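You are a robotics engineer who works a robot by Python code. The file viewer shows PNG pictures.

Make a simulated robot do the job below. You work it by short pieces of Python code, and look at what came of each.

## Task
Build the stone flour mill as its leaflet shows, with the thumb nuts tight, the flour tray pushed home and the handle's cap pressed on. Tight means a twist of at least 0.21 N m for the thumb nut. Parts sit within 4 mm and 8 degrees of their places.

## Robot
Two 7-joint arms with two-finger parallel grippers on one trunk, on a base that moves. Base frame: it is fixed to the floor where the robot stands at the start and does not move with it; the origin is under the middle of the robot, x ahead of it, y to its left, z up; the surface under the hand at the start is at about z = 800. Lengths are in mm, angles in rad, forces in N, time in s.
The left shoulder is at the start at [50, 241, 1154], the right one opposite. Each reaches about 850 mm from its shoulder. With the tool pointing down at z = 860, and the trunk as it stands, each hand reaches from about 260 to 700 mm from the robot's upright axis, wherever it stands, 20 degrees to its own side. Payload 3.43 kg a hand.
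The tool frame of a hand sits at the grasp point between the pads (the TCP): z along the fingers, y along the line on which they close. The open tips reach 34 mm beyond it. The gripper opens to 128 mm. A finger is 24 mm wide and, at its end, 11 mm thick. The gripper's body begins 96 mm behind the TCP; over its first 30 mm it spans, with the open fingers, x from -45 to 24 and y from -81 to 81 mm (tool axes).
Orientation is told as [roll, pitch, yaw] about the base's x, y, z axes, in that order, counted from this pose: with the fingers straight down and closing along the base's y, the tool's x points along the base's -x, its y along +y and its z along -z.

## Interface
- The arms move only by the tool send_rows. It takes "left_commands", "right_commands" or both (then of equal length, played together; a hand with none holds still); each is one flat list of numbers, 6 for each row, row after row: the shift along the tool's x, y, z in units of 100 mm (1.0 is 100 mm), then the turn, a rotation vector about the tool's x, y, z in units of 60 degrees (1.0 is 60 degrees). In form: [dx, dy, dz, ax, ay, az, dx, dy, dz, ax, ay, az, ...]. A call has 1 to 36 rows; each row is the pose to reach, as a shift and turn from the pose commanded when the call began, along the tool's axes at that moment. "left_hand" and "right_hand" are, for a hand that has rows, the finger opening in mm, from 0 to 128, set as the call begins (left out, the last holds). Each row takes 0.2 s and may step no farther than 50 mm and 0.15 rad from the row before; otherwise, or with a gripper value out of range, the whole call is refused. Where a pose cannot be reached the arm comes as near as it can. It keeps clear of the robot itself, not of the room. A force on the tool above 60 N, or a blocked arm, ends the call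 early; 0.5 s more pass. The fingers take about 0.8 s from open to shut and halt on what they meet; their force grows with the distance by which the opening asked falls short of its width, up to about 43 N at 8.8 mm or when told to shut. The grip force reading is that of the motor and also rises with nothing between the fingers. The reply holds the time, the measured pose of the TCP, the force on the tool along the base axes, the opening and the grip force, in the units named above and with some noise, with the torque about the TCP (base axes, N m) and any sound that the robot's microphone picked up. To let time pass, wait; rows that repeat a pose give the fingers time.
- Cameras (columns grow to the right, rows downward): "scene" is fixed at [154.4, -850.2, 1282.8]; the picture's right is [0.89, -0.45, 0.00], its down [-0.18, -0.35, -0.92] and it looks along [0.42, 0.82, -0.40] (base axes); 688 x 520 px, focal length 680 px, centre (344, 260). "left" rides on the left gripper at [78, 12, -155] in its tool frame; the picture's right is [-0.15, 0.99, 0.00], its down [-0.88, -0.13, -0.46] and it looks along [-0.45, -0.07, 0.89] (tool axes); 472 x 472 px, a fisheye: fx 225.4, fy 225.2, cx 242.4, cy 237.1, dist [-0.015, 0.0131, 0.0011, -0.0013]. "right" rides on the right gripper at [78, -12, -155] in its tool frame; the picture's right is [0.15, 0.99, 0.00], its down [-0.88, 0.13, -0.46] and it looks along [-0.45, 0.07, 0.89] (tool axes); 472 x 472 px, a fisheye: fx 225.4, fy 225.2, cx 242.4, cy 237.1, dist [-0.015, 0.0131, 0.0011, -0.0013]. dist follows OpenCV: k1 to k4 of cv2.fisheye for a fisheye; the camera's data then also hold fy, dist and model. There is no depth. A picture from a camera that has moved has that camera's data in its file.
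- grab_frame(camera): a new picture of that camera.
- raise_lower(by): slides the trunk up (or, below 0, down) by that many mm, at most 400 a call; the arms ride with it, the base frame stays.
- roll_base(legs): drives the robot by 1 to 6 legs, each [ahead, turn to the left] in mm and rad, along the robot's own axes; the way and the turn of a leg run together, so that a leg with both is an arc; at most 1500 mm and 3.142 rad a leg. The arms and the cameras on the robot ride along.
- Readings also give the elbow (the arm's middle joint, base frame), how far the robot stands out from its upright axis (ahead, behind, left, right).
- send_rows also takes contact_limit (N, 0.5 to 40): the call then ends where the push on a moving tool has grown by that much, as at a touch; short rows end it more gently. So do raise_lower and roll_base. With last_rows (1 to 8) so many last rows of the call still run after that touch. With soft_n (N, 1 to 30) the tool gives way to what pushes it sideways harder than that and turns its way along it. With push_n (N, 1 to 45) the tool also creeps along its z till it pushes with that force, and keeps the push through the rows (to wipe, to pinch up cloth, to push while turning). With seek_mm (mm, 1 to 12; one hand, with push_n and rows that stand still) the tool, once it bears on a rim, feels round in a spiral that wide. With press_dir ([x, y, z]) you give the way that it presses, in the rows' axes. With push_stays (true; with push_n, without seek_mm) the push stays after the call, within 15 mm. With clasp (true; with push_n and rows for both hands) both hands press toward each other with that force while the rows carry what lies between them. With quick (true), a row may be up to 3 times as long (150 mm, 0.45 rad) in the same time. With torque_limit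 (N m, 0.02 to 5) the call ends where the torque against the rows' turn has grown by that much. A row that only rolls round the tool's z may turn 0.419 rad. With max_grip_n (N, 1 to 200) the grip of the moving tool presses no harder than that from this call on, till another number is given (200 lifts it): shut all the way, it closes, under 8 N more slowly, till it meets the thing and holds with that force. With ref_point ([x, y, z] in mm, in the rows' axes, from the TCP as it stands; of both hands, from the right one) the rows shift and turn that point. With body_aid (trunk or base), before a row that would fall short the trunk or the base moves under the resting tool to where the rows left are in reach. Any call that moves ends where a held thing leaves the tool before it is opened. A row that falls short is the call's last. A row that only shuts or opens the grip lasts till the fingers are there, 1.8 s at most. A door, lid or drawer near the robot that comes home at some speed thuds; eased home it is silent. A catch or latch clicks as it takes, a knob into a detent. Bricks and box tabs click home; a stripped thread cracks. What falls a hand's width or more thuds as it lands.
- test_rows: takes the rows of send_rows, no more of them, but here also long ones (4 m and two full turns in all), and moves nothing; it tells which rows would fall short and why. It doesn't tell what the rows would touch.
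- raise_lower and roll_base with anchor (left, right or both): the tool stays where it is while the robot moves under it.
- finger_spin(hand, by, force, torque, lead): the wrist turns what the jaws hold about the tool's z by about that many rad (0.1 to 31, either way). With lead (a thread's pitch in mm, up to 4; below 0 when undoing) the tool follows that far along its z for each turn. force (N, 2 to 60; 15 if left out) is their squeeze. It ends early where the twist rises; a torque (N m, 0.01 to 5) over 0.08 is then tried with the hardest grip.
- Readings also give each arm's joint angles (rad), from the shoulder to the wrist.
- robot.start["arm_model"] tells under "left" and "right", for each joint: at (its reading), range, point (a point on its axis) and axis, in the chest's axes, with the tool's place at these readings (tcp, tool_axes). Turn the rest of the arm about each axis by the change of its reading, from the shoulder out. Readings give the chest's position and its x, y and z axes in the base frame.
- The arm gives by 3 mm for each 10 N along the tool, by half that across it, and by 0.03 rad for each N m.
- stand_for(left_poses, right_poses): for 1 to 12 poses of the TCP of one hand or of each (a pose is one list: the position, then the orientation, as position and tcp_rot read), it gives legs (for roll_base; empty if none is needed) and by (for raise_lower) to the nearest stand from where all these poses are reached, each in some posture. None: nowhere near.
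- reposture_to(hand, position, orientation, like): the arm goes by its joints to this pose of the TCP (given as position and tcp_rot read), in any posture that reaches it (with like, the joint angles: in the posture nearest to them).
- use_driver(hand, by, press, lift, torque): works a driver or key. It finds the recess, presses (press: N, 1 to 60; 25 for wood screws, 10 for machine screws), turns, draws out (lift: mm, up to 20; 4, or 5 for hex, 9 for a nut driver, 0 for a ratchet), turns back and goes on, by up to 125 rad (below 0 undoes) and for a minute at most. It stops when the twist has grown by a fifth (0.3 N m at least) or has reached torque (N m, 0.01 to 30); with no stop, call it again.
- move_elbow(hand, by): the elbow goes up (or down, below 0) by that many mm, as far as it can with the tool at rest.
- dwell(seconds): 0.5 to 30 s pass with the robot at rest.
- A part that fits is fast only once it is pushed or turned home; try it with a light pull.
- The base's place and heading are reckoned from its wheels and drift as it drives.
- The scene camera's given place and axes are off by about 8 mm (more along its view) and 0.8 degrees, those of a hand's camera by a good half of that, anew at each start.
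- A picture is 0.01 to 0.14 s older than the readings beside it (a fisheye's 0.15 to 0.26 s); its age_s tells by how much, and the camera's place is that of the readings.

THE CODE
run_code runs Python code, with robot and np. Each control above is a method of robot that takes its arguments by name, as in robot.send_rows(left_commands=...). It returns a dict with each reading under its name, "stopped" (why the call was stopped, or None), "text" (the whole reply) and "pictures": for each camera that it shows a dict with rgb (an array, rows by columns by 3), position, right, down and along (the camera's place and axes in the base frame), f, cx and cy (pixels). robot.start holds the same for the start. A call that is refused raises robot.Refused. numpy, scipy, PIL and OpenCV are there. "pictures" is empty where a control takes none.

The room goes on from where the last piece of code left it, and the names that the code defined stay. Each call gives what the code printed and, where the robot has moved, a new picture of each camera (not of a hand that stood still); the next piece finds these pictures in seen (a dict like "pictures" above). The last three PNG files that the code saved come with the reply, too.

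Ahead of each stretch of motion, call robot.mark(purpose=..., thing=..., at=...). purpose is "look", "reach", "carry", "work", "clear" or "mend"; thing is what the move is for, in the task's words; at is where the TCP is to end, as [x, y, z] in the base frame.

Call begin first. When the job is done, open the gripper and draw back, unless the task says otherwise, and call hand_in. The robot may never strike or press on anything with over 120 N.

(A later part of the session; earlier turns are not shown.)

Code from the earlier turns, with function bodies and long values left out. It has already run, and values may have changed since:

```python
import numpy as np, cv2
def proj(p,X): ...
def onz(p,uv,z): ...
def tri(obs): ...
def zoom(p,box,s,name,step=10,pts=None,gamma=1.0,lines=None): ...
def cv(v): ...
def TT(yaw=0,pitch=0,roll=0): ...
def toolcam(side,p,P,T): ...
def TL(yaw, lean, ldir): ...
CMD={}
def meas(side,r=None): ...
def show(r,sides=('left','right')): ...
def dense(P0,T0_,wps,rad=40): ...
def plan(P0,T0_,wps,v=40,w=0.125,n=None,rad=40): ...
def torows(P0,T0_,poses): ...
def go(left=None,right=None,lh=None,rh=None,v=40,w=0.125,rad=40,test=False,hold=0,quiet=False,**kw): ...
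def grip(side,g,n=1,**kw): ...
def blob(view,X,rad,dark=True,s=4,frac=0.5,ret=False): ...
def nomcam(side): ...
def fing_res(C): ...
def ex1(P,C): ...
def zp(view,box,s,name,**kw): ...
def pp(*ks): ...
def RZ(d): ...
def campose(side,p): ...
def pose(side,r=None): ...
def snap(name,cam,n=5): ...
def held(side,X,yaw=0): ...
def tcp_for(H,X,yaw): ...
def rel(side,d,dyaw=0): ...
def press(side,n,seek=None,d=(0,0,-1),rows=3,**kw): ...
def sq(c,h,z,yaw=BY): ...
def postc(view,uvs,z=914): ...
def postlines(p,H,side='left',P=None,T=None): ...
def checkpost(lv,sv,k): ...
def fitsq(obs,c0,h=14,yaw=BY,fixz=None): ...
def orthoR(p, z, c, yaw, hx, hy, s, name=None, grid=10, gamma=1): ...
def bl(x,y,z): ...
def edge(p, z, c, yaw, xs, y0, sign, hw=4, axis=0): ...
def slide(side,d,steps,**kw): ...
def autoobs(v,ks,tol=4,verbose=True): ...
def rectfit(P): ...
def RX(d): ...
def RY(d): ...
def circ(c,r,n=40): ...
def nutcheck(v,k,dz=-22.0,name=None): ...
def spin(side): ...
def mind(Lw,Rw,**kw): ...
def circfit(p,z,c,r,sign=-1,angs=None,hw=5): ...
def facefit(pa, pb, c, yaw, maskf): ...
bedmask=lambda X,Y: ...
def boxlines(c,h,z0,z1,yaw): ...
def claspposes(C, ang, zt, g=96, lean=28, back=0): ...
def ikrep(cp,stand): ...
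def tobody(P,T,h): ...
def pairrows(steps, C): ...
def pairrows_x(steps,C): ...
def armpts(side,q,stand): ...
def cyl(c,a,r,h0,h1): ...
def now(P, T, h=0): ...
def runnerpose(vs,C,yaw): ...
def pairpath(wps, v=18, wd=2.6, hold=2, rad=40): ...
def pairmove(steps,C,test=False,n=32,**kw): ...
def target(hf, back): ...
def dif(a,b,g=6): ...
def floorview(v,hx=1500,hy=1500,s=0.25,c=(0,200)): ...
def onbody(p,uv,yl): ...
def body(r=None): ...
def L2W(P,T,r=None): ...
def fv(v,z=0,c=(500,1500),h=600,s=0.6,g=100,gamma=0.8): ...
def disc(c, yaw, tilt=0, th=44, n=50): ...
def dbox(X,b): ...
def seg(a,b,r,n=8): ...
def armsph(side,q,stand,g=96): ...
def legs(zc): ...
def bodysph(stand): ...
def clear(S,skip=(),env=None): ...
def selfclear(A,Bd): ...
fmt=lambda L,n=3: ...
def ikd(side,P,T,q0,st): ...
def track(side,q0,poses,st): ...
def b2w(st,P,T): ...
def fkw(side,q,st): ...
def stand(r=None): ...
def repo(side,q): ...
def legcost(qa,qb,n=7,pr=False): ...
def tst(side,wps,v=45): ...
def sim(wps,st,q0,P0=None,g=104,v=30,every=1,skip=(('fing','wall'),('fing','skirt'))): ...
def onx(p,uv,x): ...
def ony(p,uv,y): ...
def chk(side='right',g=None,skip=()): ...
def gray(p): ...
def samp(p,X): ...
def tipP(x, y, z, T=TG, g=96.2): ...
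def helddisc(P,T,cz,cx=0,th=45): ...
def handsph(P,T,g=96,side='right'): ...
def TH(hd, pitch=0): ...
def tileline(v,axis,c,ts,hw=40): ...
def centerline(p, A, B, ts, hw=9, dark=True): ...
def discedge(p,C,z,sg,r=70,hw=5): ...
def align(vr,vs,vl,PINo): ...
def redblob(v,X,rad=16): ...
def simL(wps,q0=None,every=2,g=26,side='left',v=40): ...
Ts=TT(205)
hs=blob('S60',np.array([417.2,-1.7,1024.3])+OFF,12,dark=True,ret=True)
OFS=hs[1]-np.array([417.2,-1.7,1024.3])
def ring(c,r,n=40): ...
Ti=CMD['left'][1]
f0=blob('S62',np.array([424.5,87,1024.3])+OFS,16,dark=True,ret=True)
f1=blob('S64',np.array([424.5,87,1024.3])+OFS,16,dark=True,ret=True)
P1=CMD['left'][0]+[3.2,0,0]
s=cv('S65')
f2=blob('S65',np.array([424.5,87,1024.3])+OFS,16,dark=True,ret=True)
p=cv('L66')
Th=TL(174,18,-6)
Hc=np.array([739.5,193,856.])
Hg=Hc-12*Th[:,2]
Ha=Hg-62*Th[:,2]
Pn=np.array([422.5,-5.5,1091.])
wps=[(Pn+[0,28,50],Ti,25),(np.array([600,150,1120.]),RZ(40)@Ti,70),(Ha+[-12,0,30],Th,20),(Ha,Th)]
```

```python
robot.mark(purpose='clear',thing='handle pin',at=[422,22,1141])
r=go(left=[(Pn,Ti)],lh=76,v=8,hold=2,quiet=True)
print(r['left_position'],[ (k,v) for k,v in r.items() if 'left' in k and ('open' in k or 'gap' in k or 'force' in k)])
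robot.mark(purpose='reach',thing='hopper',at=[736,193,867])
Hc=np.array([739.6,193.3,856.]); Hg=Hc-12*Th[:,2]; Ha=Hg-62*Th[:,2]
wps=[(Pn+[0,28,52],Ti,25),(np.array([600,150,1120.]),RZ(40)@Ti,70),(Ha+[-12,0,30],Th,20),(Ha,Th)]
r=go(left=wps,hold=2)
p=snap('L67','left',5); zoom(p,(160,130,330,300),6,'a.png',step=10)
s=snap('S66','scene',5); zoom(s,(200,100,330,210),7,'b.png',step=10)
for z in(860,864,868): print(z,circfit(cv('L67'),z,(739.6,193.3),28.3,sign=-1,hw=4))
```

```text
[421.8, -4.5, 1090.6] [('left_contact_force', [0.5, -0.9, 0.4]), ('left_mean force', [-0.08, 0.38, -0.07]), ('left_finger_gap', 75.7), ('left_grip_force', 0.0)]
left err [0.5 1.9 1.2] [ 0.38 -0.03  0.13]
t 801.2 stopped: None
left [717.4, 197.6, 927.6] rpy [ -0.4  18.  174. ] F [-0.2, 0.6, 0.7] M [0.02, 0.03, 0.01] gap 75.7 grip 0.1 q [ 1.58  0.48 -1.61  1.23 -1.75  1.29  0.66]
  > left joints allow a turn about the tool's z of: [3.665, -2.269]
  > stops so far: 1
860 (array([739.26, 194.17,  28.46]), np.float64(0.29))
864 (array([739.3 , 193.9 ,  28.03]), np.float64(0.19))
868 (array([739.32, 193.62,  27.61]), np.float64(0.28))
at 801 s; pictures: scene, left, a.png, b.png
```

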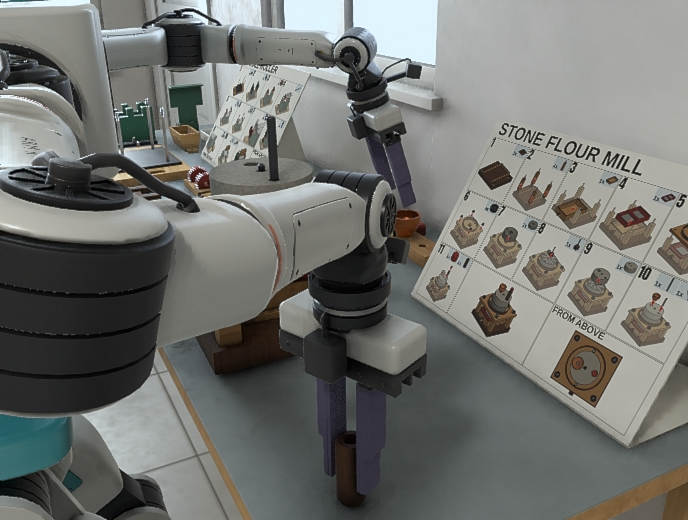

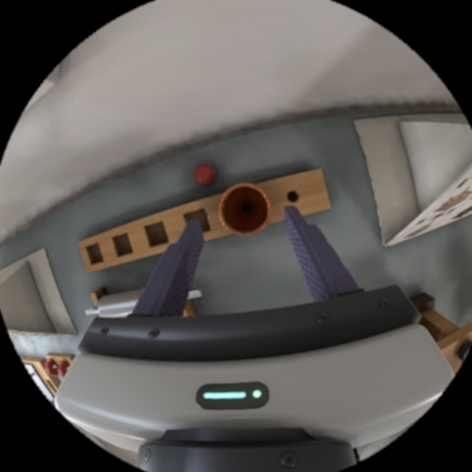

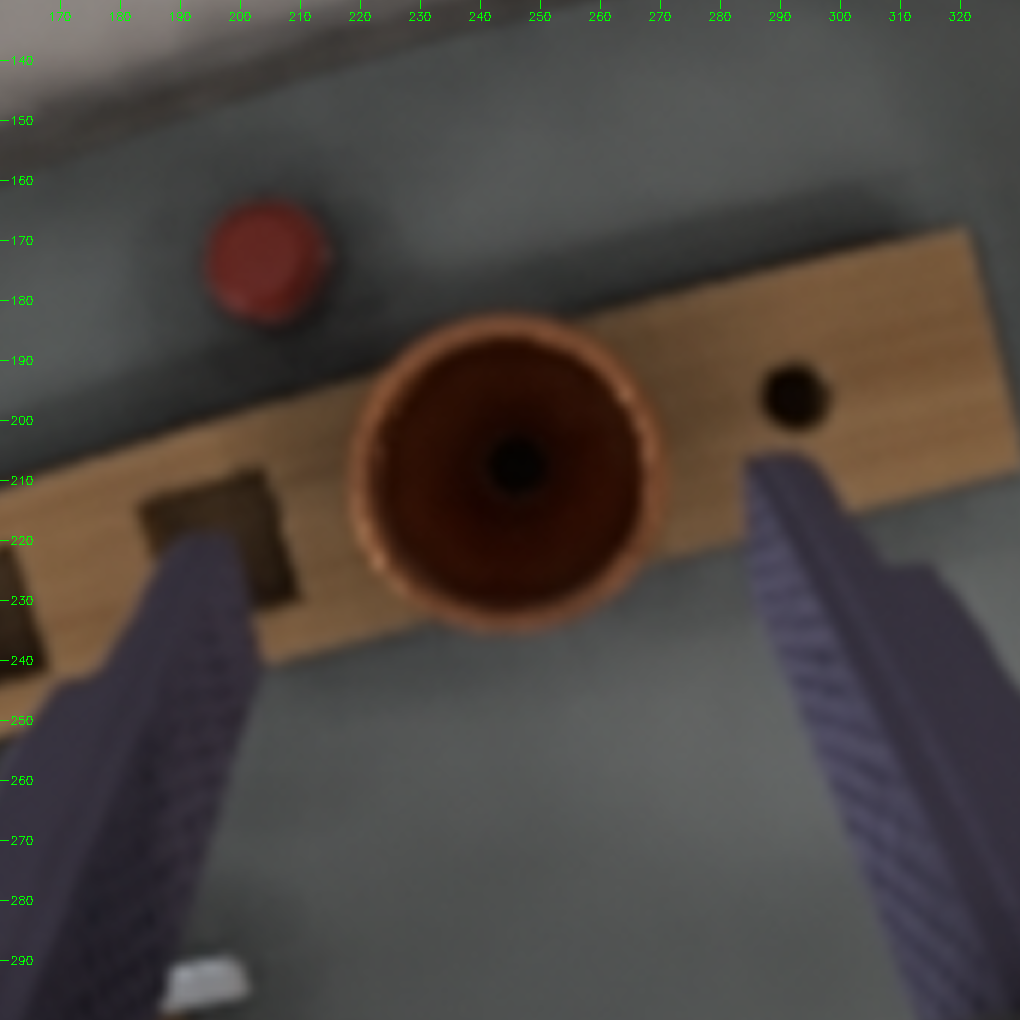

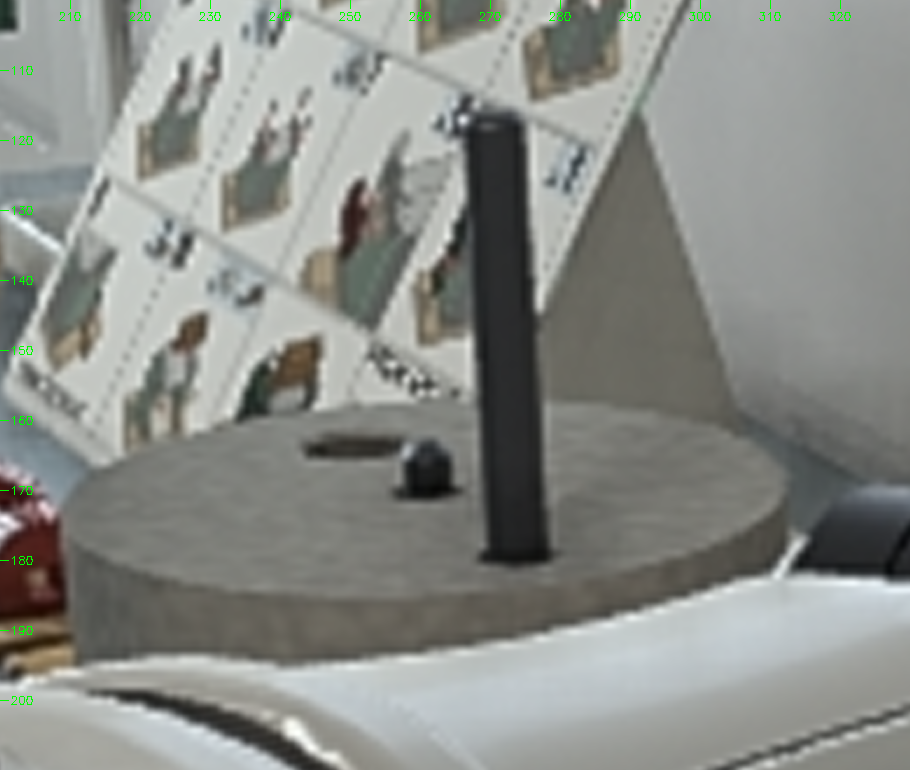

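```python
el=pose('left')[0]-CMD['left'][0]; print(el)
Hc=np.array([739.3,193.9,856.]); Hg=Hc-12*Th[:,2]
r=go(left=[(Hg-el*0.5,Th)],v=25,hold=2)
p=snap('L68','left',3); print(circfit(cv('L68'),864,(739.3,193.9),28.3,sign=-1,hw=4))
P,T=pose('left'); c=circfit(cv('L68'),864,(739.3,193.9),28.3,sign=-1,hw=4)[0]; dd=T.T@(np.array([c[0],c[1],856])-P); print(dd)
if abs(dd[1])<2 and abs(dd[0])<4:
    r=grip('left',0,max_grip_n=18)
    p=snap('L69','left',4); zoom(p,(160,130,330,300),6,'a.png',step=10)
    print(circfit(cv('L69'),864,(739.3,193.9),28.3,sign=-1,hw=4))
```

```text
[0.70510882 1.70607197 1.25463161]
left err [-0.9  1.9  1.1] [ 0.38 -0.03  0.13]
t 802.6 stopped: None
left [734.4, 195.3, 867.9] rpy [ -0.4  18.  174. ] F [-0.6, -0.1, 0.0] M [0.02, 0.01, 0.07] gap 75.7 grip 0.1 q [ 1.48  0.41 -1.63  1.08 -1.78  1.18  0.6 ]
  > left joints allow a turn about the tool's z of: [3.491, -2.443]
  > stops so far: 1
(array([737.49, 193.24,  28.05]), np.float64(0.21))
[-0.40583489  1.62913859 12.074481  ]
t 804.2 stopped: None
left [735.7, 195.1, 869.0] rpy [ -0.4  18.1 173.9] F [-0.1, -0.7, 0.3] M [-0.03, 0.03, 0.02] gap 54.7 grip 14.4 q [ 1.48  0.41 -1.63  1.08 -1.78  1.18  0.6 ]
  > left joints allow a turn about the tool's z of: [3.491, -2.443]
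  > stops so far: 1
(array([738.29, 194.72,  28.39]), np.float64(0.21))
at 804 s; pictures: scene, left, a.png
```

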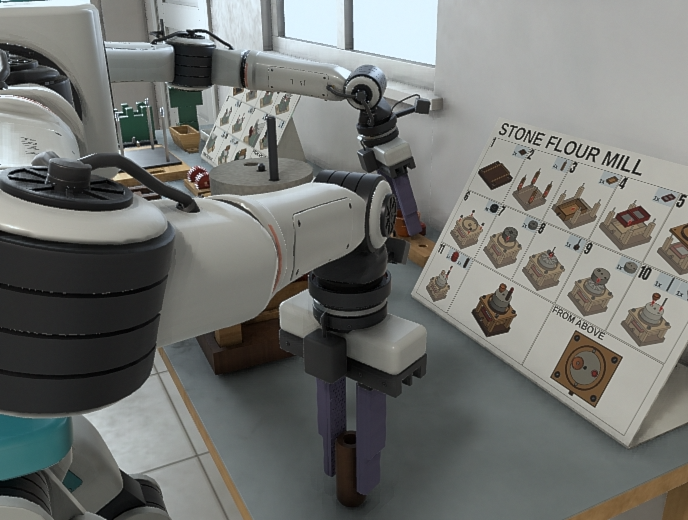

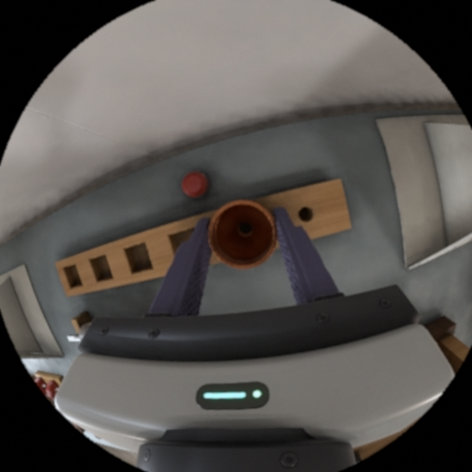

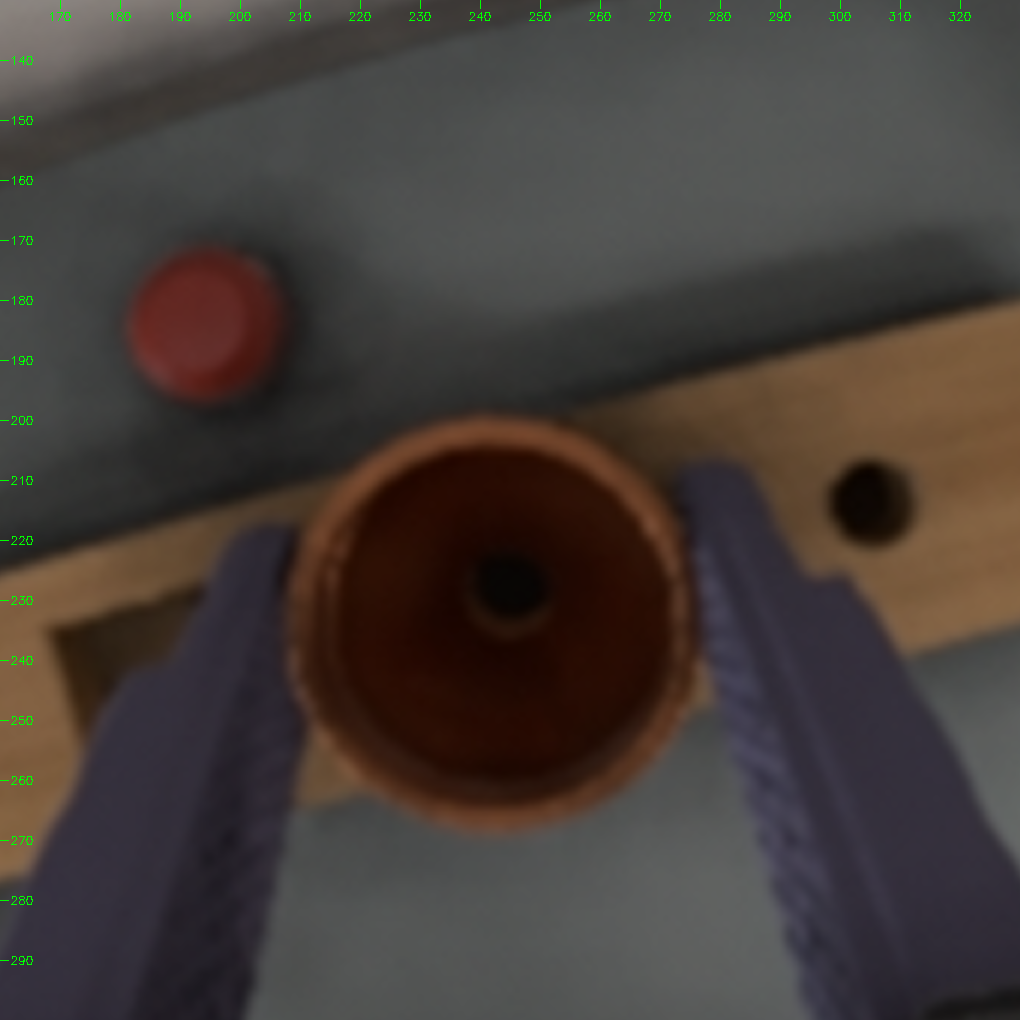

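```python
HHOP=held('left',(738.3,194.7,822),0); print(HHOP[0])
Tc=CMD['left'][1]; Tf=RZ(-84)@Tc
wps=[(CMD['left'][0]+[0,0,60],Tc,20),(np.array([625,150,1085.]),RZ(-42)@Tc,60),(np.array([487,100,1114.]),Tf)]
simL(wps+[(np.array([423,91,1105.]),Tf),(np.array([423,91,1071.]),Tf)],g=55,every=3)
robot.mark(purpose='carry',thing='hopper',at=[423,91,1071])
r=go(left=wps,hold=2,v=38)
p=snap('L70','left',5); zoom(p,(190,130,360,300),6,'a.png',step=10)
s=snap('S67','scene',5); zoom(s,(200,80,350,210),6,'b.png',step=10)
```

```text
[-11.54848653   0.0437701   45.53531729]
[735. 194. 885.] 0.0 [ 1.5   0.42 -1.62  1.09 -1.77  1.21  0.6 ] [ 414.  368. 1140.] fing/top:51 fing/roll:54 | upper/chest:81
[701. 180. 975.] 0.0 [ 1.64  0.51 -1.55  1.29 -1.66  1.35  0.44] [ 402.  396. 1179.] fing/roll:93 cam/wall:101 | upper/chest:85
[ 644.  158. 1055.] 0.0 [ 1.74  0.59 -1.45  1.46 -1.5   1.49  0.17] [ 387.  417. 1209.] fing/mill:97 fing/leaf:113 | upper/chest:88
[ 578.  133. 1095.] 0.0 [ 1.78  0.63 -1.36  1.61 -1.35  1.58 -0.07] [ 378.  428. 1220.] fing/stones:65 fing/mill:101 | upper/chest:90
[ 508.  108. 1109.] 0.0 [ 1.78  0.64 -1.29  1.75 -1.22  1.63 -0.27] [ 376.  430. 1222.] fing/stones:49 fing/mill:115 | upper/chest:90
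[ 423.   91. 1085.] 0.0 [ 1.76  0.69 -1.26  2.07 -1.18  1.56 -0.12] [ 368.  444. 1215.] fing/stones:25 fing/mill:91 | upper/chest:93
[ 423.   91. 1071.] 0.0 [ 1.74  0.7  -1.28  2.09 -1.21  1.53 -0.12] [ 367.  446. 1208.] fing/stones:11 fing/mill:77 | upper/chest:94
left err [-1.   0.7  1.4] [ 0.35 -0.22  0.14]
t 807.9 stopped: None
left [486.0, 100.7, 1115.4] rpy [-0.2 17.6 90.1] F [0.1, -0.6, -0.4] M [-0.02, 0.06, 0.0] gap 54.6 grip 17.0 q [ 1.82  0.63 -1.3   1.79 -1.17  1.64 -0.31]
  > left joints allow a turn about the tool's z of: [2.793, -4.014]
  > stops so far: 1
at 808 s; pictures: scene, left, a.png, b.png
```

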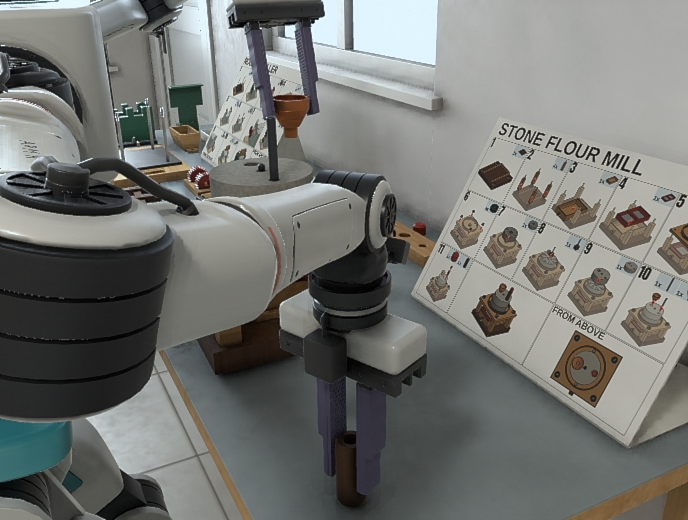

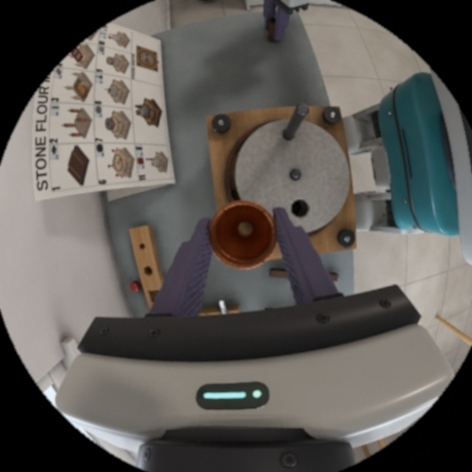

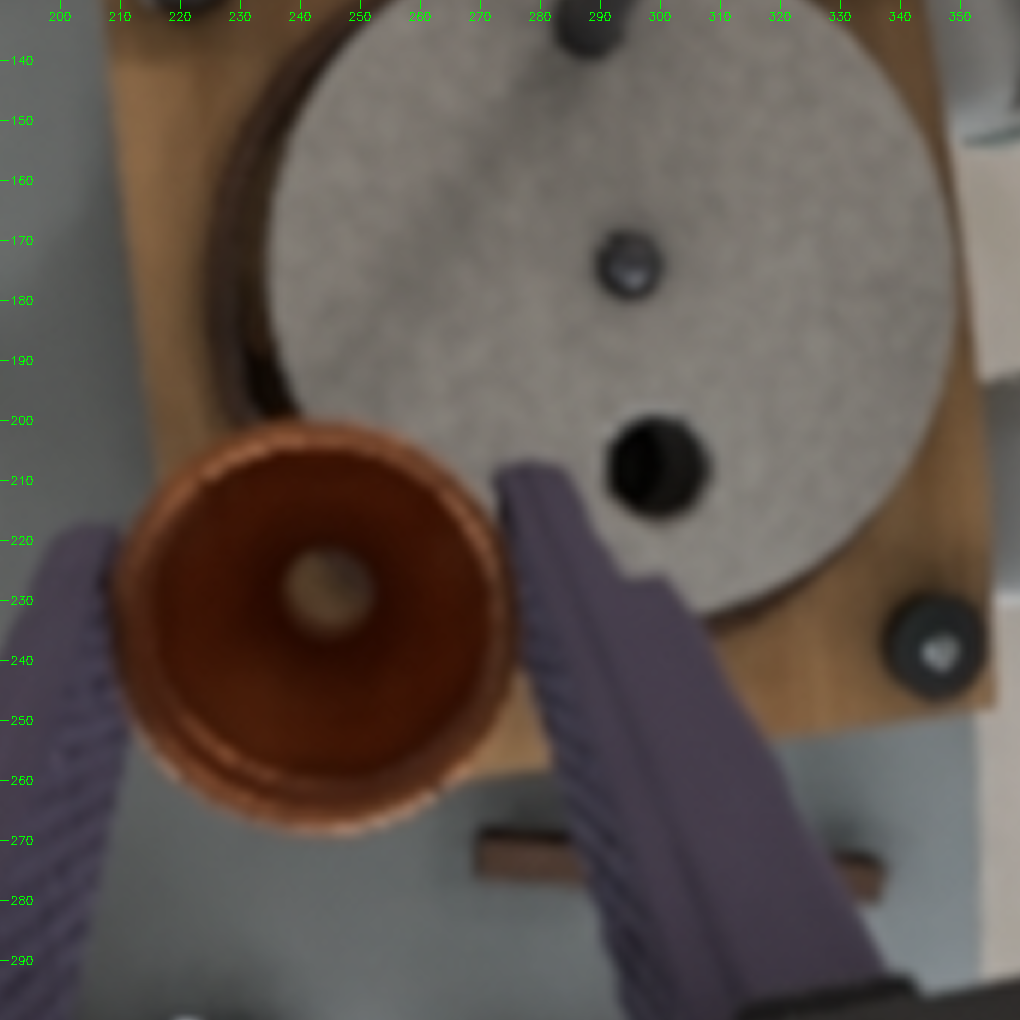

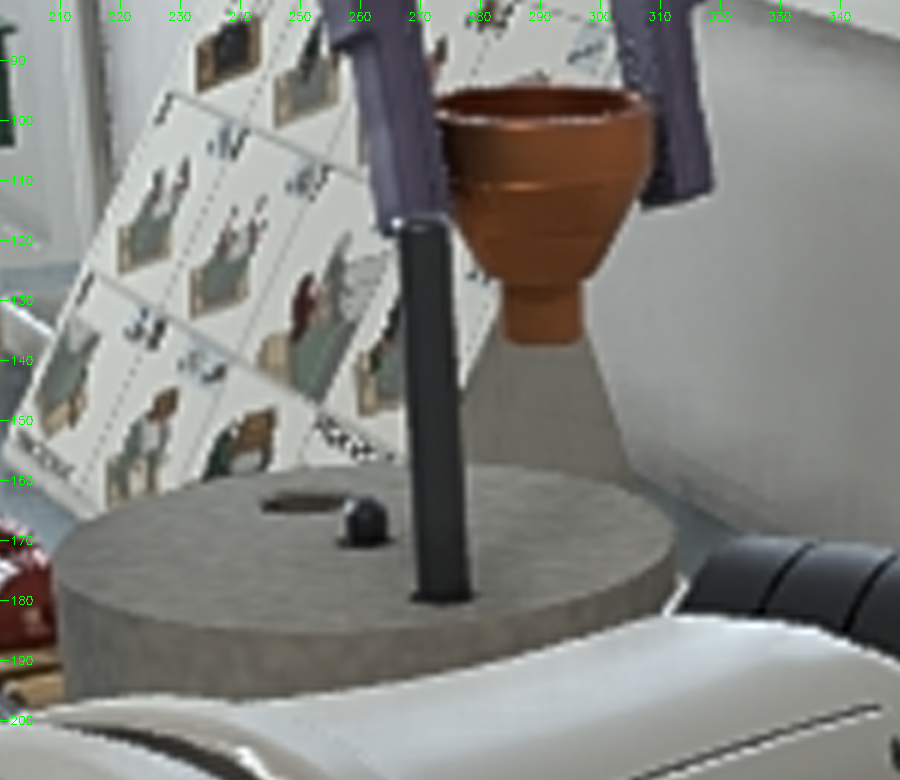

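```python
p=cv('L70'); s=cv('S67'); P,T=pose('left')
fh=circfit(p,1024.3,(422.5,87),10.5,sign=1,hw=3.5); print('feed',fh)
print('runner',circfit(p,1024.3,(422,47),70,sign=-1,angs=np.r_[np.arange(120,250,8),np.arange(300,390,8)]))
Bh=P+T@HHOP[0]; print('cone bottom',Bh, 'rim',circfit(p,Bh[2]+42,Bh[:2],28.3,sign=-1,hw=4))
sp=blob('L70',Bh-[0,0,15],11,dark=False,ret=True); print('spout bore',sp)
zoom(s,(262,88,318,145),14,'b.png',step=10,lines=[proj(s,ring(Bh+OFS,14)),proj(s,ring(Bh+OFS-[0,0,16],10)),proj(s,ring(Bh+OFS+[0,0,42],28))])
zoom(p,(270,90,330,150),14,'a.png',step=10)
for uv in((222,123),(333,115),(346.5,238.5)): print(onz(p,uv,956.5))
```

```text
feed (array([421.44,  86.48,  10.14]), np.float64(0.11))
runner (array([421.88,  46.39,  70.03]), np.float64(0.1))
cone bottom [ 486.55429521   97.5971045  1067.2451956 ] rim (array([487.48,  98.34,  27.33]), np.float64(0.72))
spout bore ((np.float64(244.19335441043634), np.float64(228.59307546050007), 0.25), array([ 487.62639418,   98.65642183, 1052.2451956 ]), np.float32(12.9829855))
[503.15313991 -53.94238389 956.5       ]
[329.28911895 -50.44416214 956.5       ]
[335.94787411 146.46580101 956.5       ]
at 808 s; pictures: b.png, a.png
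```

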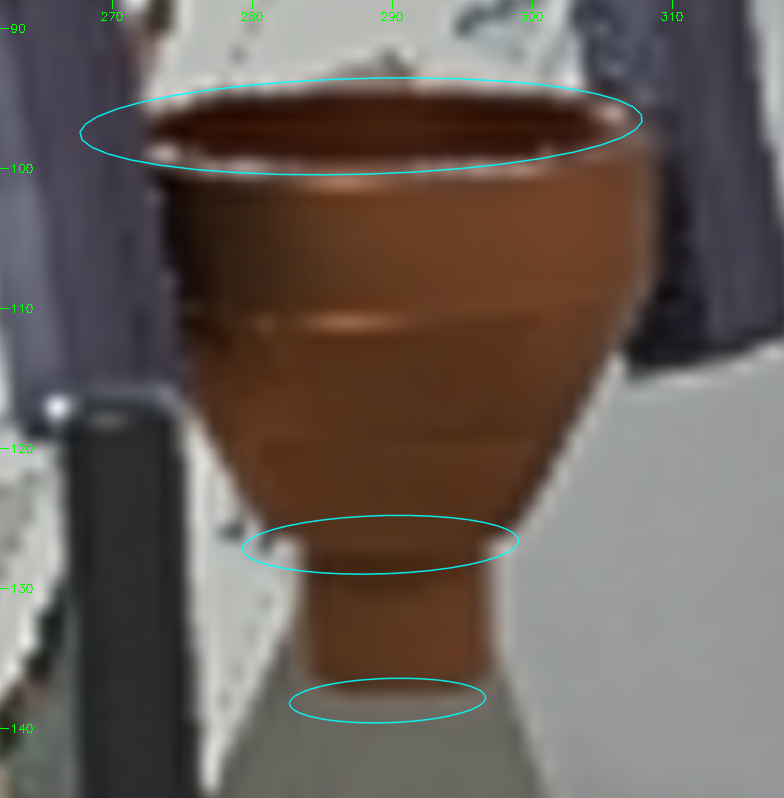

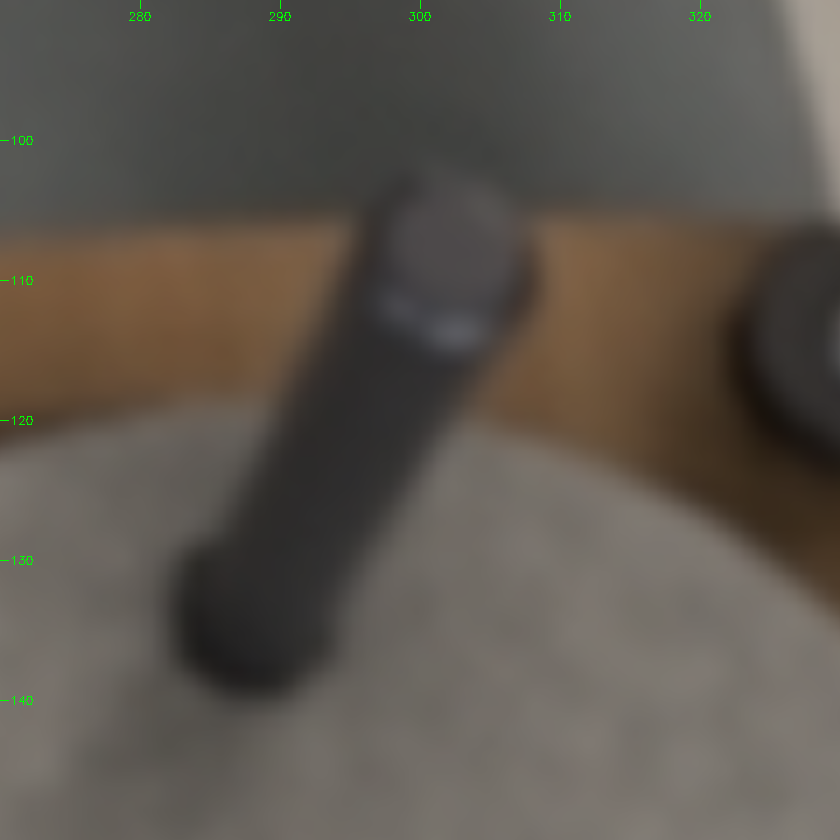

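```python
print('pin top',tri([(p,(302.3,108.3)),(dict(s,position=s['position']-OFS),(270.9,116.8))]),'pin foot',onz(p,(288,134.2),1024.3))
dS=np.array([487.5,98.5,1052.7])-P; el=P-CMD['left'][0]; print(dS,el)
Pf=np.array([421.4,86.5,1024.3+6])-dS-el
r=go(left=[(Pf+[6,1,14],Tf,14),(Pf,Tf)],v=25,hold=2)
p=snap('L71','left',5); p=cv('L71'); s=snap('S68','scene',5); s=cv('S68'); P,T=pose('left'); print(P+dS)
zoom(p,(205,190,285,270),10,'a.png',step=10,gamma=0.6,lines=[proj(p,ring((421.4,86.5,1024.3),10.2))])
zoom(s,(225,110,285,180),12,'b.png',step=10)
print('runner',circfit(p,1024.3,(422,47),70,sign=-1,angs=np.r_[np.arange(190,250,8),np.arange(290,350,8)]))
```

```text
pin top (array([ 421.73227257,   -2.94792945, 1105.33188133]), [array([-0.2, -0. ]), array([-0.1, -0. ])]) pin foot [ 421.85266483   -2.98180865 1024.3       ]
[  1.03888035  -1.88557451 -61.4392286 ] [-0.53888035  0.38557451  0.1392286 ]
left err [-1.5  0.9  0. ] [ 0.47 -0.16  0.24]
t 809.3 stopped: None
left [419.4, 88.9, 1091.6] rpy [-0.2 17.5 90.2] F [-0.1, -0.3, -1.2] M [0.01, -0.01, -0.02] gap 54.6 grip 16.5 q [ 1.8   0.68 -1.28  2.06 -1.16  1.56 -0.11]
  > left joints allow a turn about the tool's z of: [2.967, -4.014]
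  > stops so far: 1
[ 421.30757702   86.55446882 1029.90377308]
runner (array([421.28,  46.05,  69.87]), np.float64(0.07))
at 809 s; pictures: scene, left, a.png, b.png
```

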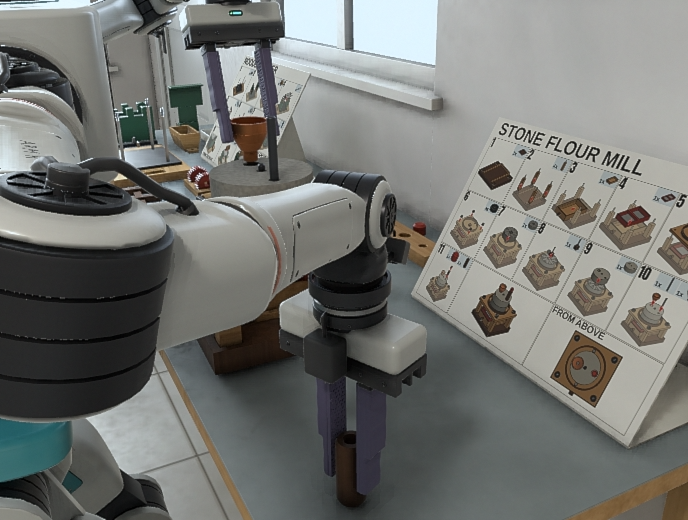

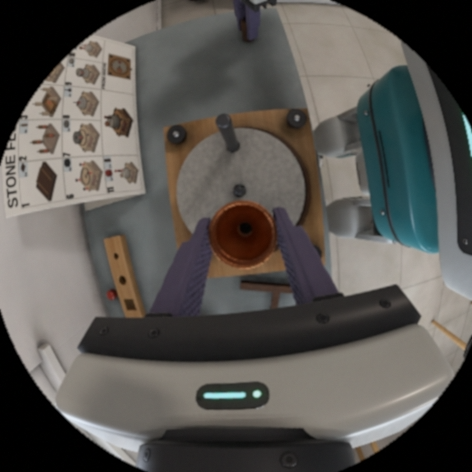

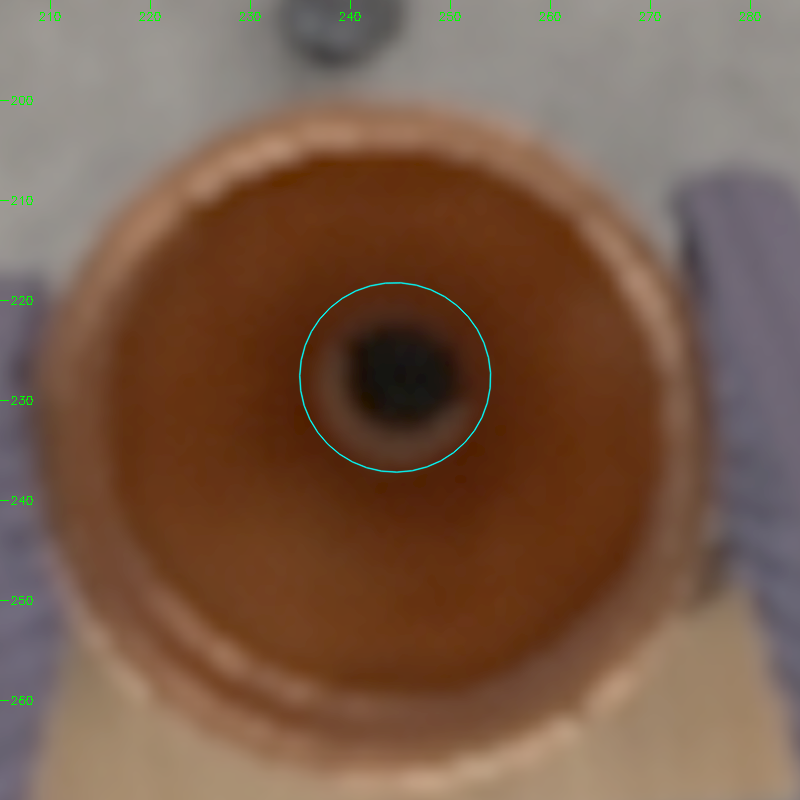

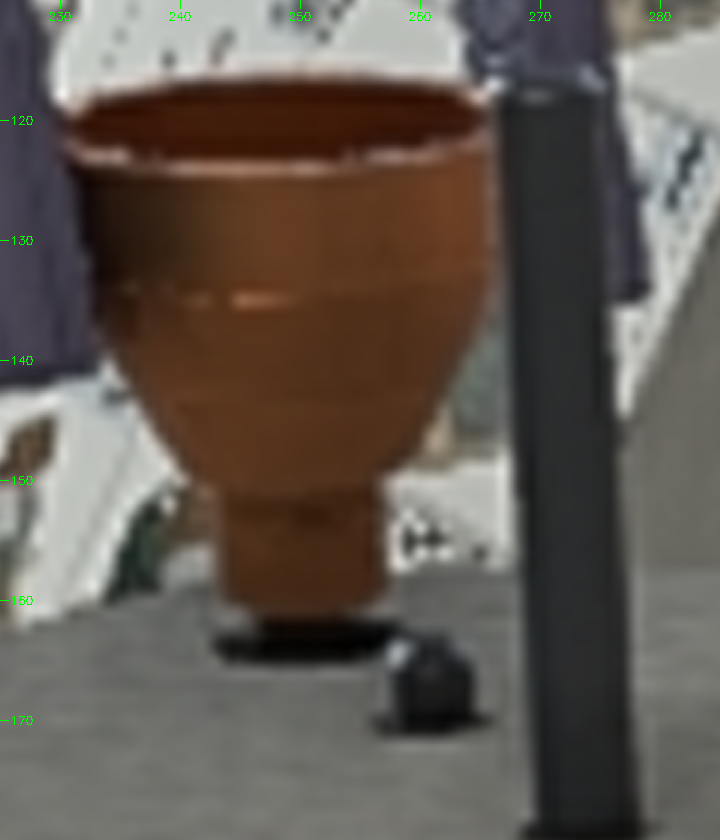

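```python
P1=CMD['left'][0]+[0.1,-0.2,-25]
r=go(left=[(P1,Tf)],v=4,contact_limit=5)
P,T=pose('left'); print(P+dS)
s=snap('S69','scene',4); zoom(s,(215,110,295,190),10,'b.png',step=10)
```

```text
t 810.8 stopped: stopped in row 5 (left hand): the force on the tool changed by as much as was asked; the commanded pose now lies on the row's line, as far along as the tool got
left [421.0, 89.7, 1081.9] rpy [-0.2 17.5 90.2] F [-0.3, 1.4, 0.5] M [0.02, -0.02, -0.02] gap 54.6 grip 17.2 q [ 1.79  0.69 -1.28  2.08 -1.18  1.54 -0.11]
  > left joints allow a turn about the tool's z of: [2.967, -4.014]
  > stops so far: 1
  > stopped in row 5 (left hand): the force on the tool changed by as much as was asked; the commanded pose now lies on the row's line, as far along as the tool got
[ 422.29551068   86.93012383 1020.23500827]
at 811 s; pictures: scene, left, b.png
```

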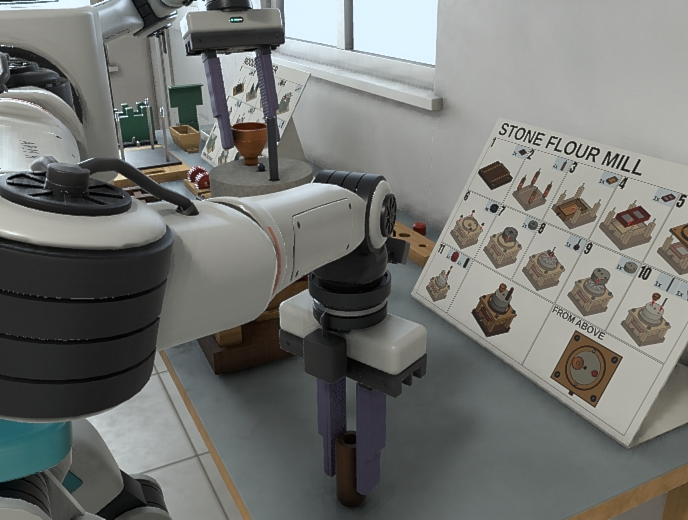

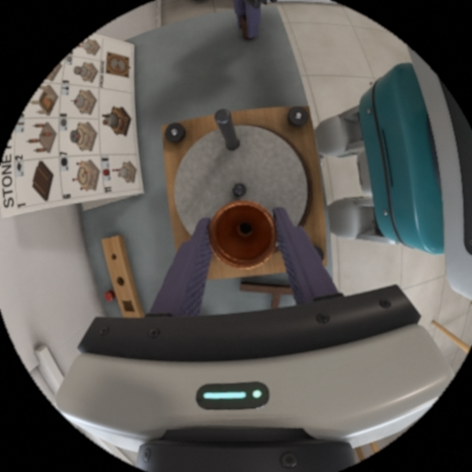

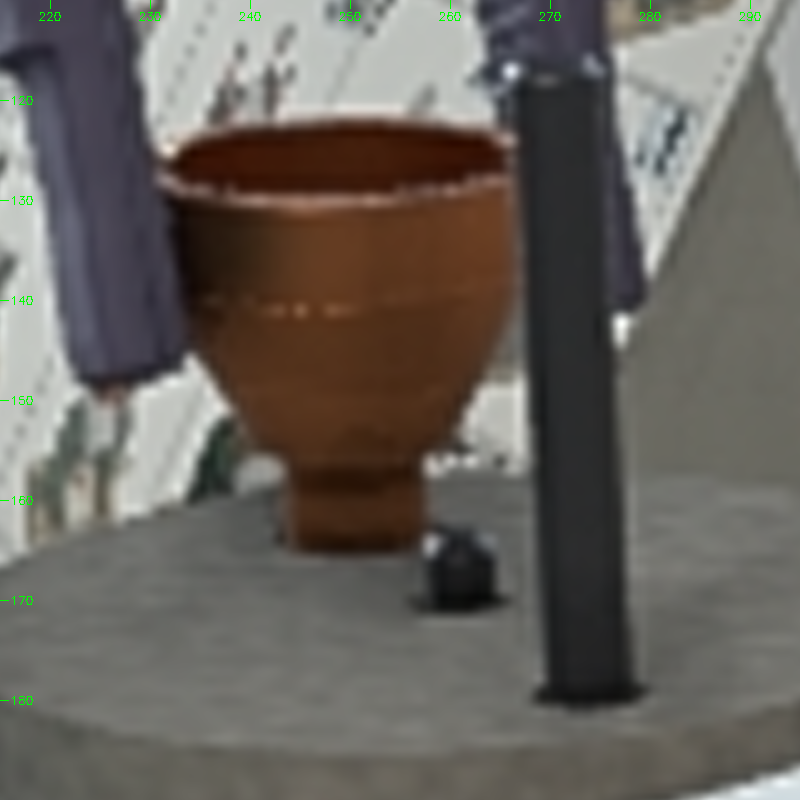

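```python
P1=CMD['left'][0]+[-0.5,1.0,-2]
r=go(left=[(P1,Tf,1),(P1+[0,0,-12],Tf)],v=2.5,contact_limit=8)
P,T=pose('left'); print(P+dS)
s=snap('S70','scene',4); zoom(s,(215,110,295,190),10,'b.png',step=10)
```

```text
left err [-0.3 -0.5  2.3] [-0.11 -0.22 -0.26]
t 812.6 stopped: None
left [420.2, 90.2, 1070.2] rpy [-0.2 18.1 89.7] F [2.1, -1.6, -0.1] M [-0.06, -0.13, -0.01] gap 54.6 grip 17.1 q [ 1.76  0.7  -1.29  2.1  -1.2   1.52 -0.12]
  > left joints allow a turn about the tool's z of: [2.967, -3.84]
  > stops so far: 1
[ 421.50385208   87.55139664 1008.48056012]
at 813 s; pictures: scene, left, b.png
```

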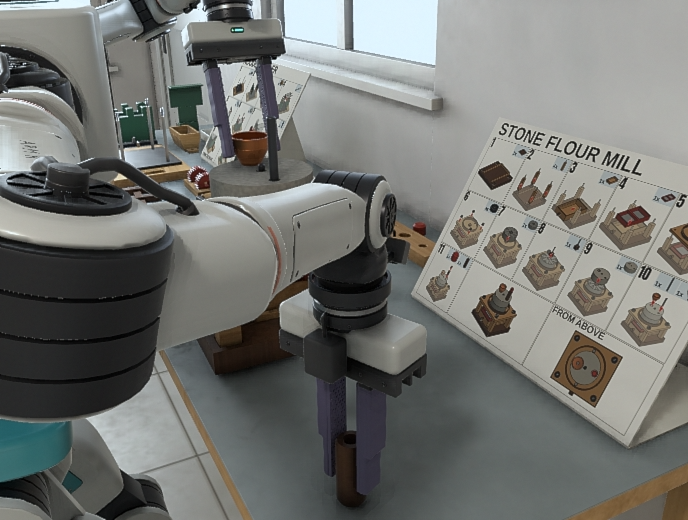

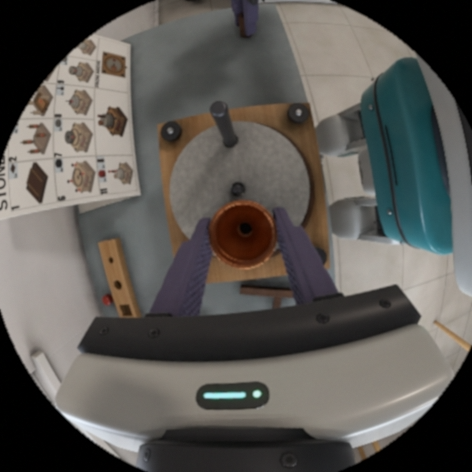

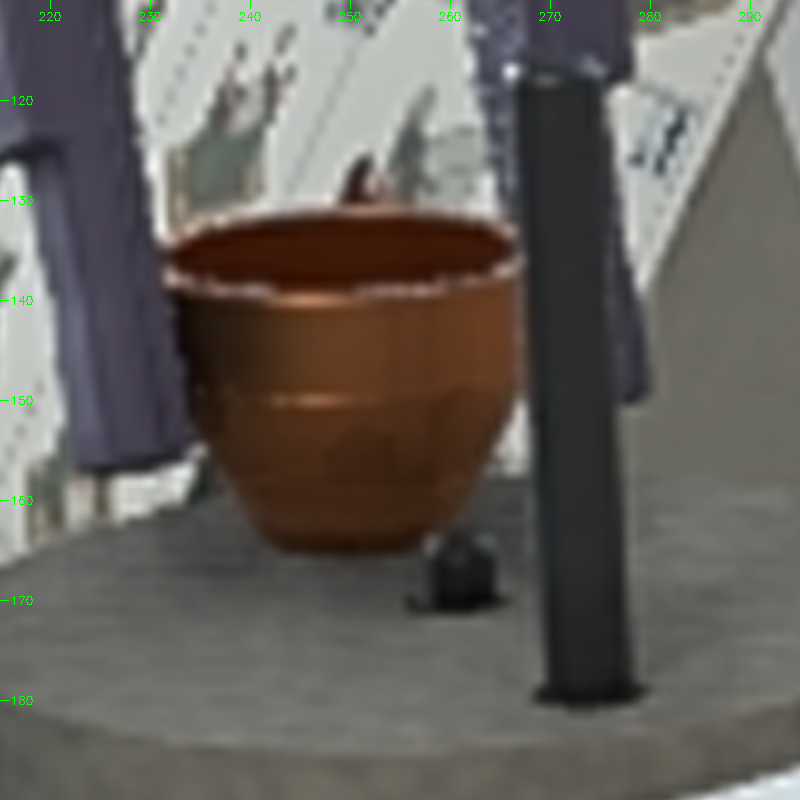

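```python
s=cv('S70'); zoom(s,(400,212,440,250),20,'b.png',step=5)
for v in('L61','L62','L67','L69'):
    p=cv(v); out=[]
    for z in(810,818,826):
        c=onz(p,redblob(v,(796,229,z)),z); out.append(np.round(c,1))
    print(v,np.round(p['position']),out)
print(tri([(cv(v),redblob(v,(796,229,818))) for v in('L61','L62','L67','L69')]+[(cv('L70'),redblob('L70',(796,229,818))),(cv('L71'),redblob('L71',(796,229,818)))]))
zoom(cv('L69'),(172,162,216,206),18,'a.png',step=5,gamma=.7)
```

```text
L61 [ 748.  118. 1142.] [array([796.9, 233.4, 810. ]), array([795.9, 230.7, 818. ]), array([794.7, 227.9, 826. ])]
L62 [ 767.  115. 1076.] [array([796.6, 236. , 810. ]), array([795.7, 232.4, 818. ]), array([794.8, 228.8, 826. ])]
L67 [ 744.  182. 1099.] [array([797. , 235.2, 810. ]), array([795.5, 233.7, 818. ]), array([794.1, 232.2, 826. ])]
L69 [ 762.  179. 1041.] [array([796. , 234.7, 810. ]), array([794.8, 232.8, 818. ]), array([793.6, 230.9, 826. ])]
(array([796.26550796, 233.53421694, 812.60492172]), [array([-0.4,  0.5]), array([ 0.9, -0.3]), array([ 0.9, -0.1]), array([ 0.3, -0.8]), array([-0.3,  0.5]), array([0.4, 0.3])])
at 813 s; pictures: b.png, a.png
```

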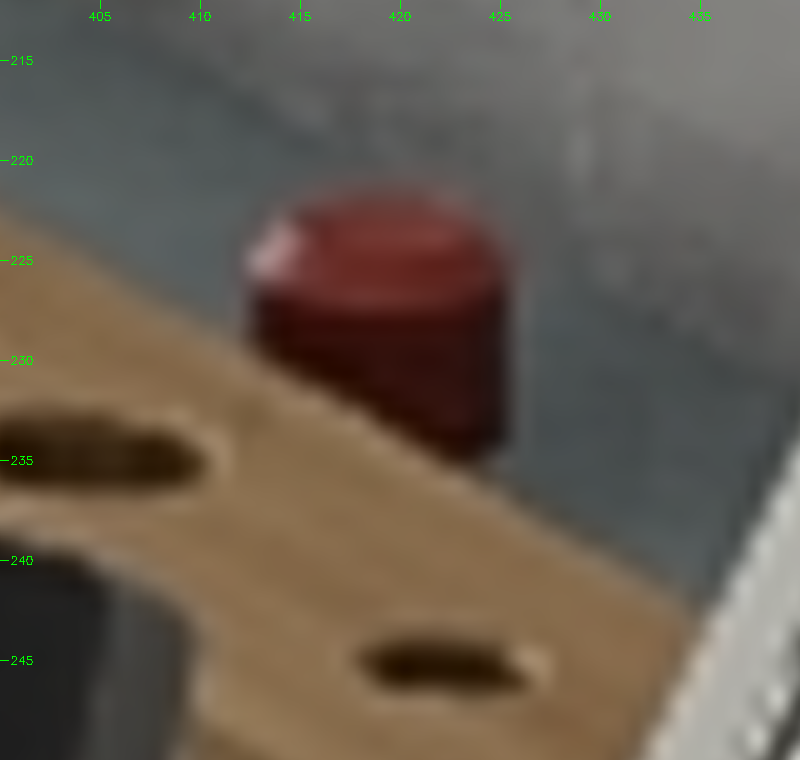

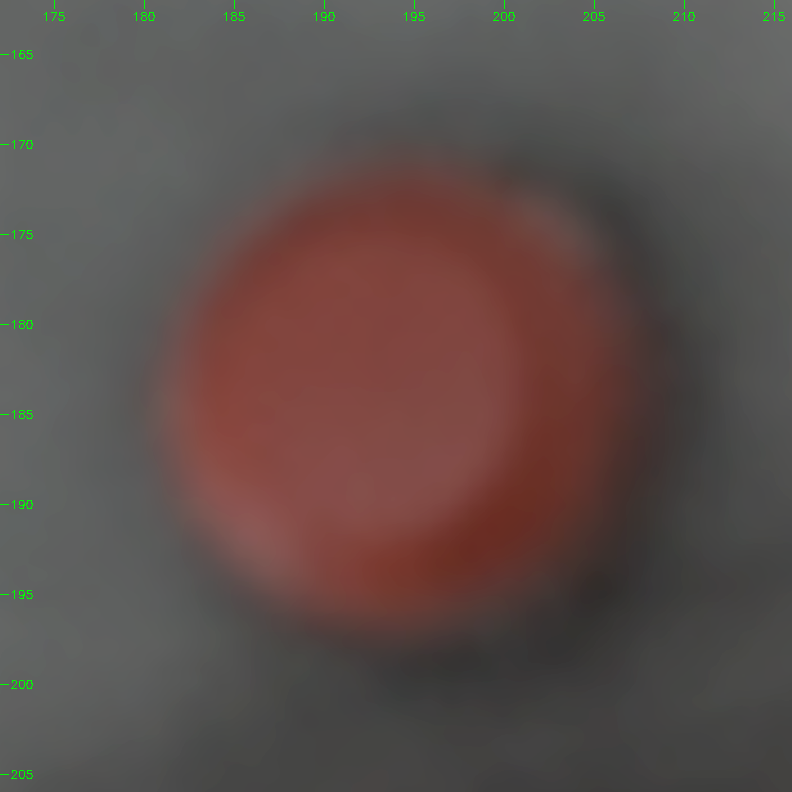

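```python
b=blob('R65',(360,-346,872),10,dark=True,ret=True); print(b)
HSL=held('right',(b[1][0],b[1][1],800),0); print(HSL[0])
Tk=TL(178,28,-2); Kc=np.array([796.,234.,0]); Kg=Kc+6*np.array([np.cos(np.radians(-2)),np.sin(np.radians(-2)),0])+[0,0,808.5]-34*Tk[:,2]; Ka=Kg-60*Tk[:,2]; print(Kg,Ka)
Pl=np.array([420.5,90,1070.])
wl=[(Pl+[0,20,62],Tf,22),(np.array([620,190,1100.]),TL(130,23,-50),70),(Ka+[-16,0,34],Tk,20),(Ka,Tk)]
Tsw=TT(240)
wr=[(CMD['right'][0]+[0,0,110],Ts,40),(np.array([385,-170,1160.]),TT(228),60),(np.array([406,-30,1180.]),Tsw)]
simL(wl+[(Kg,Tk)],g=70); print()
simL(wr+[(np.array([421.7,-3,1172.]),Tsw),(np.array([421.7,-3,1081.]),Tsw)],side='right',g=29)
go(left=wl,right=wr,test=True)
```

```text
((np.float64(240.30794593789184), np.float64(242.95984199494006), 0.25), array([ 359.78048994, -345.32592185,  872.        ]), np.float32(14.322799))
[ 0.56340733 -0.88641066 57.49751127]
[786.04403547 234.34766994 838.52021816] [757.89290106 235.33072922 891.49707373]
[ 421.   95. 1085.] 0.0 [ 1.78  0.71 -1.27  2.08 -1.16  1.55 -0.13] [ 365.  448. 1216.] fing/stones:25 fing/mill:91 | upper/chest:94
[ 445.  120. 1128.] 0.0 [ 1.85  0.74 -1.23  1.96 -1.11  1.64 -0.15] [ 354.  457. 1231.] fing/stones:68 fing/mill:134 | upper/chest:95
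[ 516.  148. 1117.] 0.0 [ 1.82  0.78 -1.29  1.82 -1.24  1.6  -0.11] [ 350.  465. 1220.] fing/stones:57 fing/mill:122 | upper/chest:97
[ 586.  176. 1102.] 0.0 [ 1.79  0.77 -1.35  1.66 -1.36  1.54 -0.05] [ 353.  463. 1213.] fing/stones:79 fing/mill:109 | upper/chest:97
[ 638.  197. 1069.] 0.0 [ 1.73  0.76 -1.41  1.58 -1.49  1.43  0.09] [ 359.  460. 1200.] fing/mill:100 fing/stones:122 | upper/chest:97
[ 676.  211. 1019.] 0.0 [ 1.66  0.74 -1.47  1.54 -1.65  1.32  0.32] [ 366.  455. 1183.] fing/mill:112 fing/sill:113 | upper/chest:96
[713. 224. 967.] 0.0 [ 1.59  0.68 -1.53  1.45 -1.81  1.22  0.56] [ 378.  440. 1163.] fing/roll:79 body/mill:103 | upper/chest:94
[746. 235. 917.] 0.0 [ 1.51  0.59 -1.58  1.3  -1.93  1.14  0.74] [ 393.  417. 1142.] cam/sill:64 fing/roll:68 | upper/chest:91
[779. 235. 851.] 0.0 [ 1.4   0.45 -1.59  1.02 -1.94  1.    0.63] [ 408.  380. 1109.] fing/top:18 cam/sill:21 | upper/chest:82
[786. 234. 839.] 0.0 [ 1.38  0.42 -1.59  0.95 -1.93  0.97  0.6 ] [ 411.  370. 1102.] fing/top:5 cam/sill:16 | upper/chest:80

[ 361. -345.  873.] 0.0 [ 1.62  1.65 -1.83  2.38 -1.72  1.44  0.31] [ 131. -534. 1153.] fing/top:40 body/top:169 | upper/chest:120
[ 360. -343.  949.] 0.0 [ 1.77  1.66 -1.65  2.4  -1.49  1.67  0.32] [ 130. -534. 1155.] fing/top:116 cam/leaf:187 | upper/chest:120
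[ 366. -301. 1016.] 0.0 [ 1.91  1.47 -1.52  2.38 -1.26  1.81  0.43] [ 185. -529. 1176.] fing/top:183 fing/mill:196 | upper/chest:118
[ 374. -248. 1075.] 0.0 [ 2.02  1.21 -1.44  2.3  -1.07  1.86  0.53] [ 250. -505. 1216.] fing/mill:165 fing/stones:200 | upper/chest:112
[ 382. -192. 1133.] 0.0 [ 2.11  0.95 -1.38  2.14 -0.94  1.89  0.55] [ 302. -462. 1262.] fing/stones:164 fing/mill:166 | upper/chest:102
[ 392. -121. 1167.] 0.0 [ 2.15  0.68 -1.37  1.97 -0.91  1.88  0.55] [ 345. -400. 1300.] fing/stones:133 fing/mill:175 | upper/chest:89
[ 405.  -43. 1177.] 0.0 [ 2.15  0.41 -1.37  1.78 -0.94  1.84  0.48] [ 375. -327. 1321.] fing/stones:118 fing/mill:184 | upper/chest:73
[ 422.   -3. 1129.] 0.0 [ 2.07  0.31 -1.44  1.76 -1.04  1.74  0.49] [ 396. -297. 1305.] fing/stones:70 fing/mill:136 | upper/chest:67
[ 422.   -3. 1081.] 0.0 [ 2.    0.33 -1.5   1.86 -1.12  1.65  0.53] [ 405. -301. 1284.] fing/stones:22 fing/mill:88 | upper/chest:69
17 rows; every row is in reach
at 813 s; pictures: scene
```

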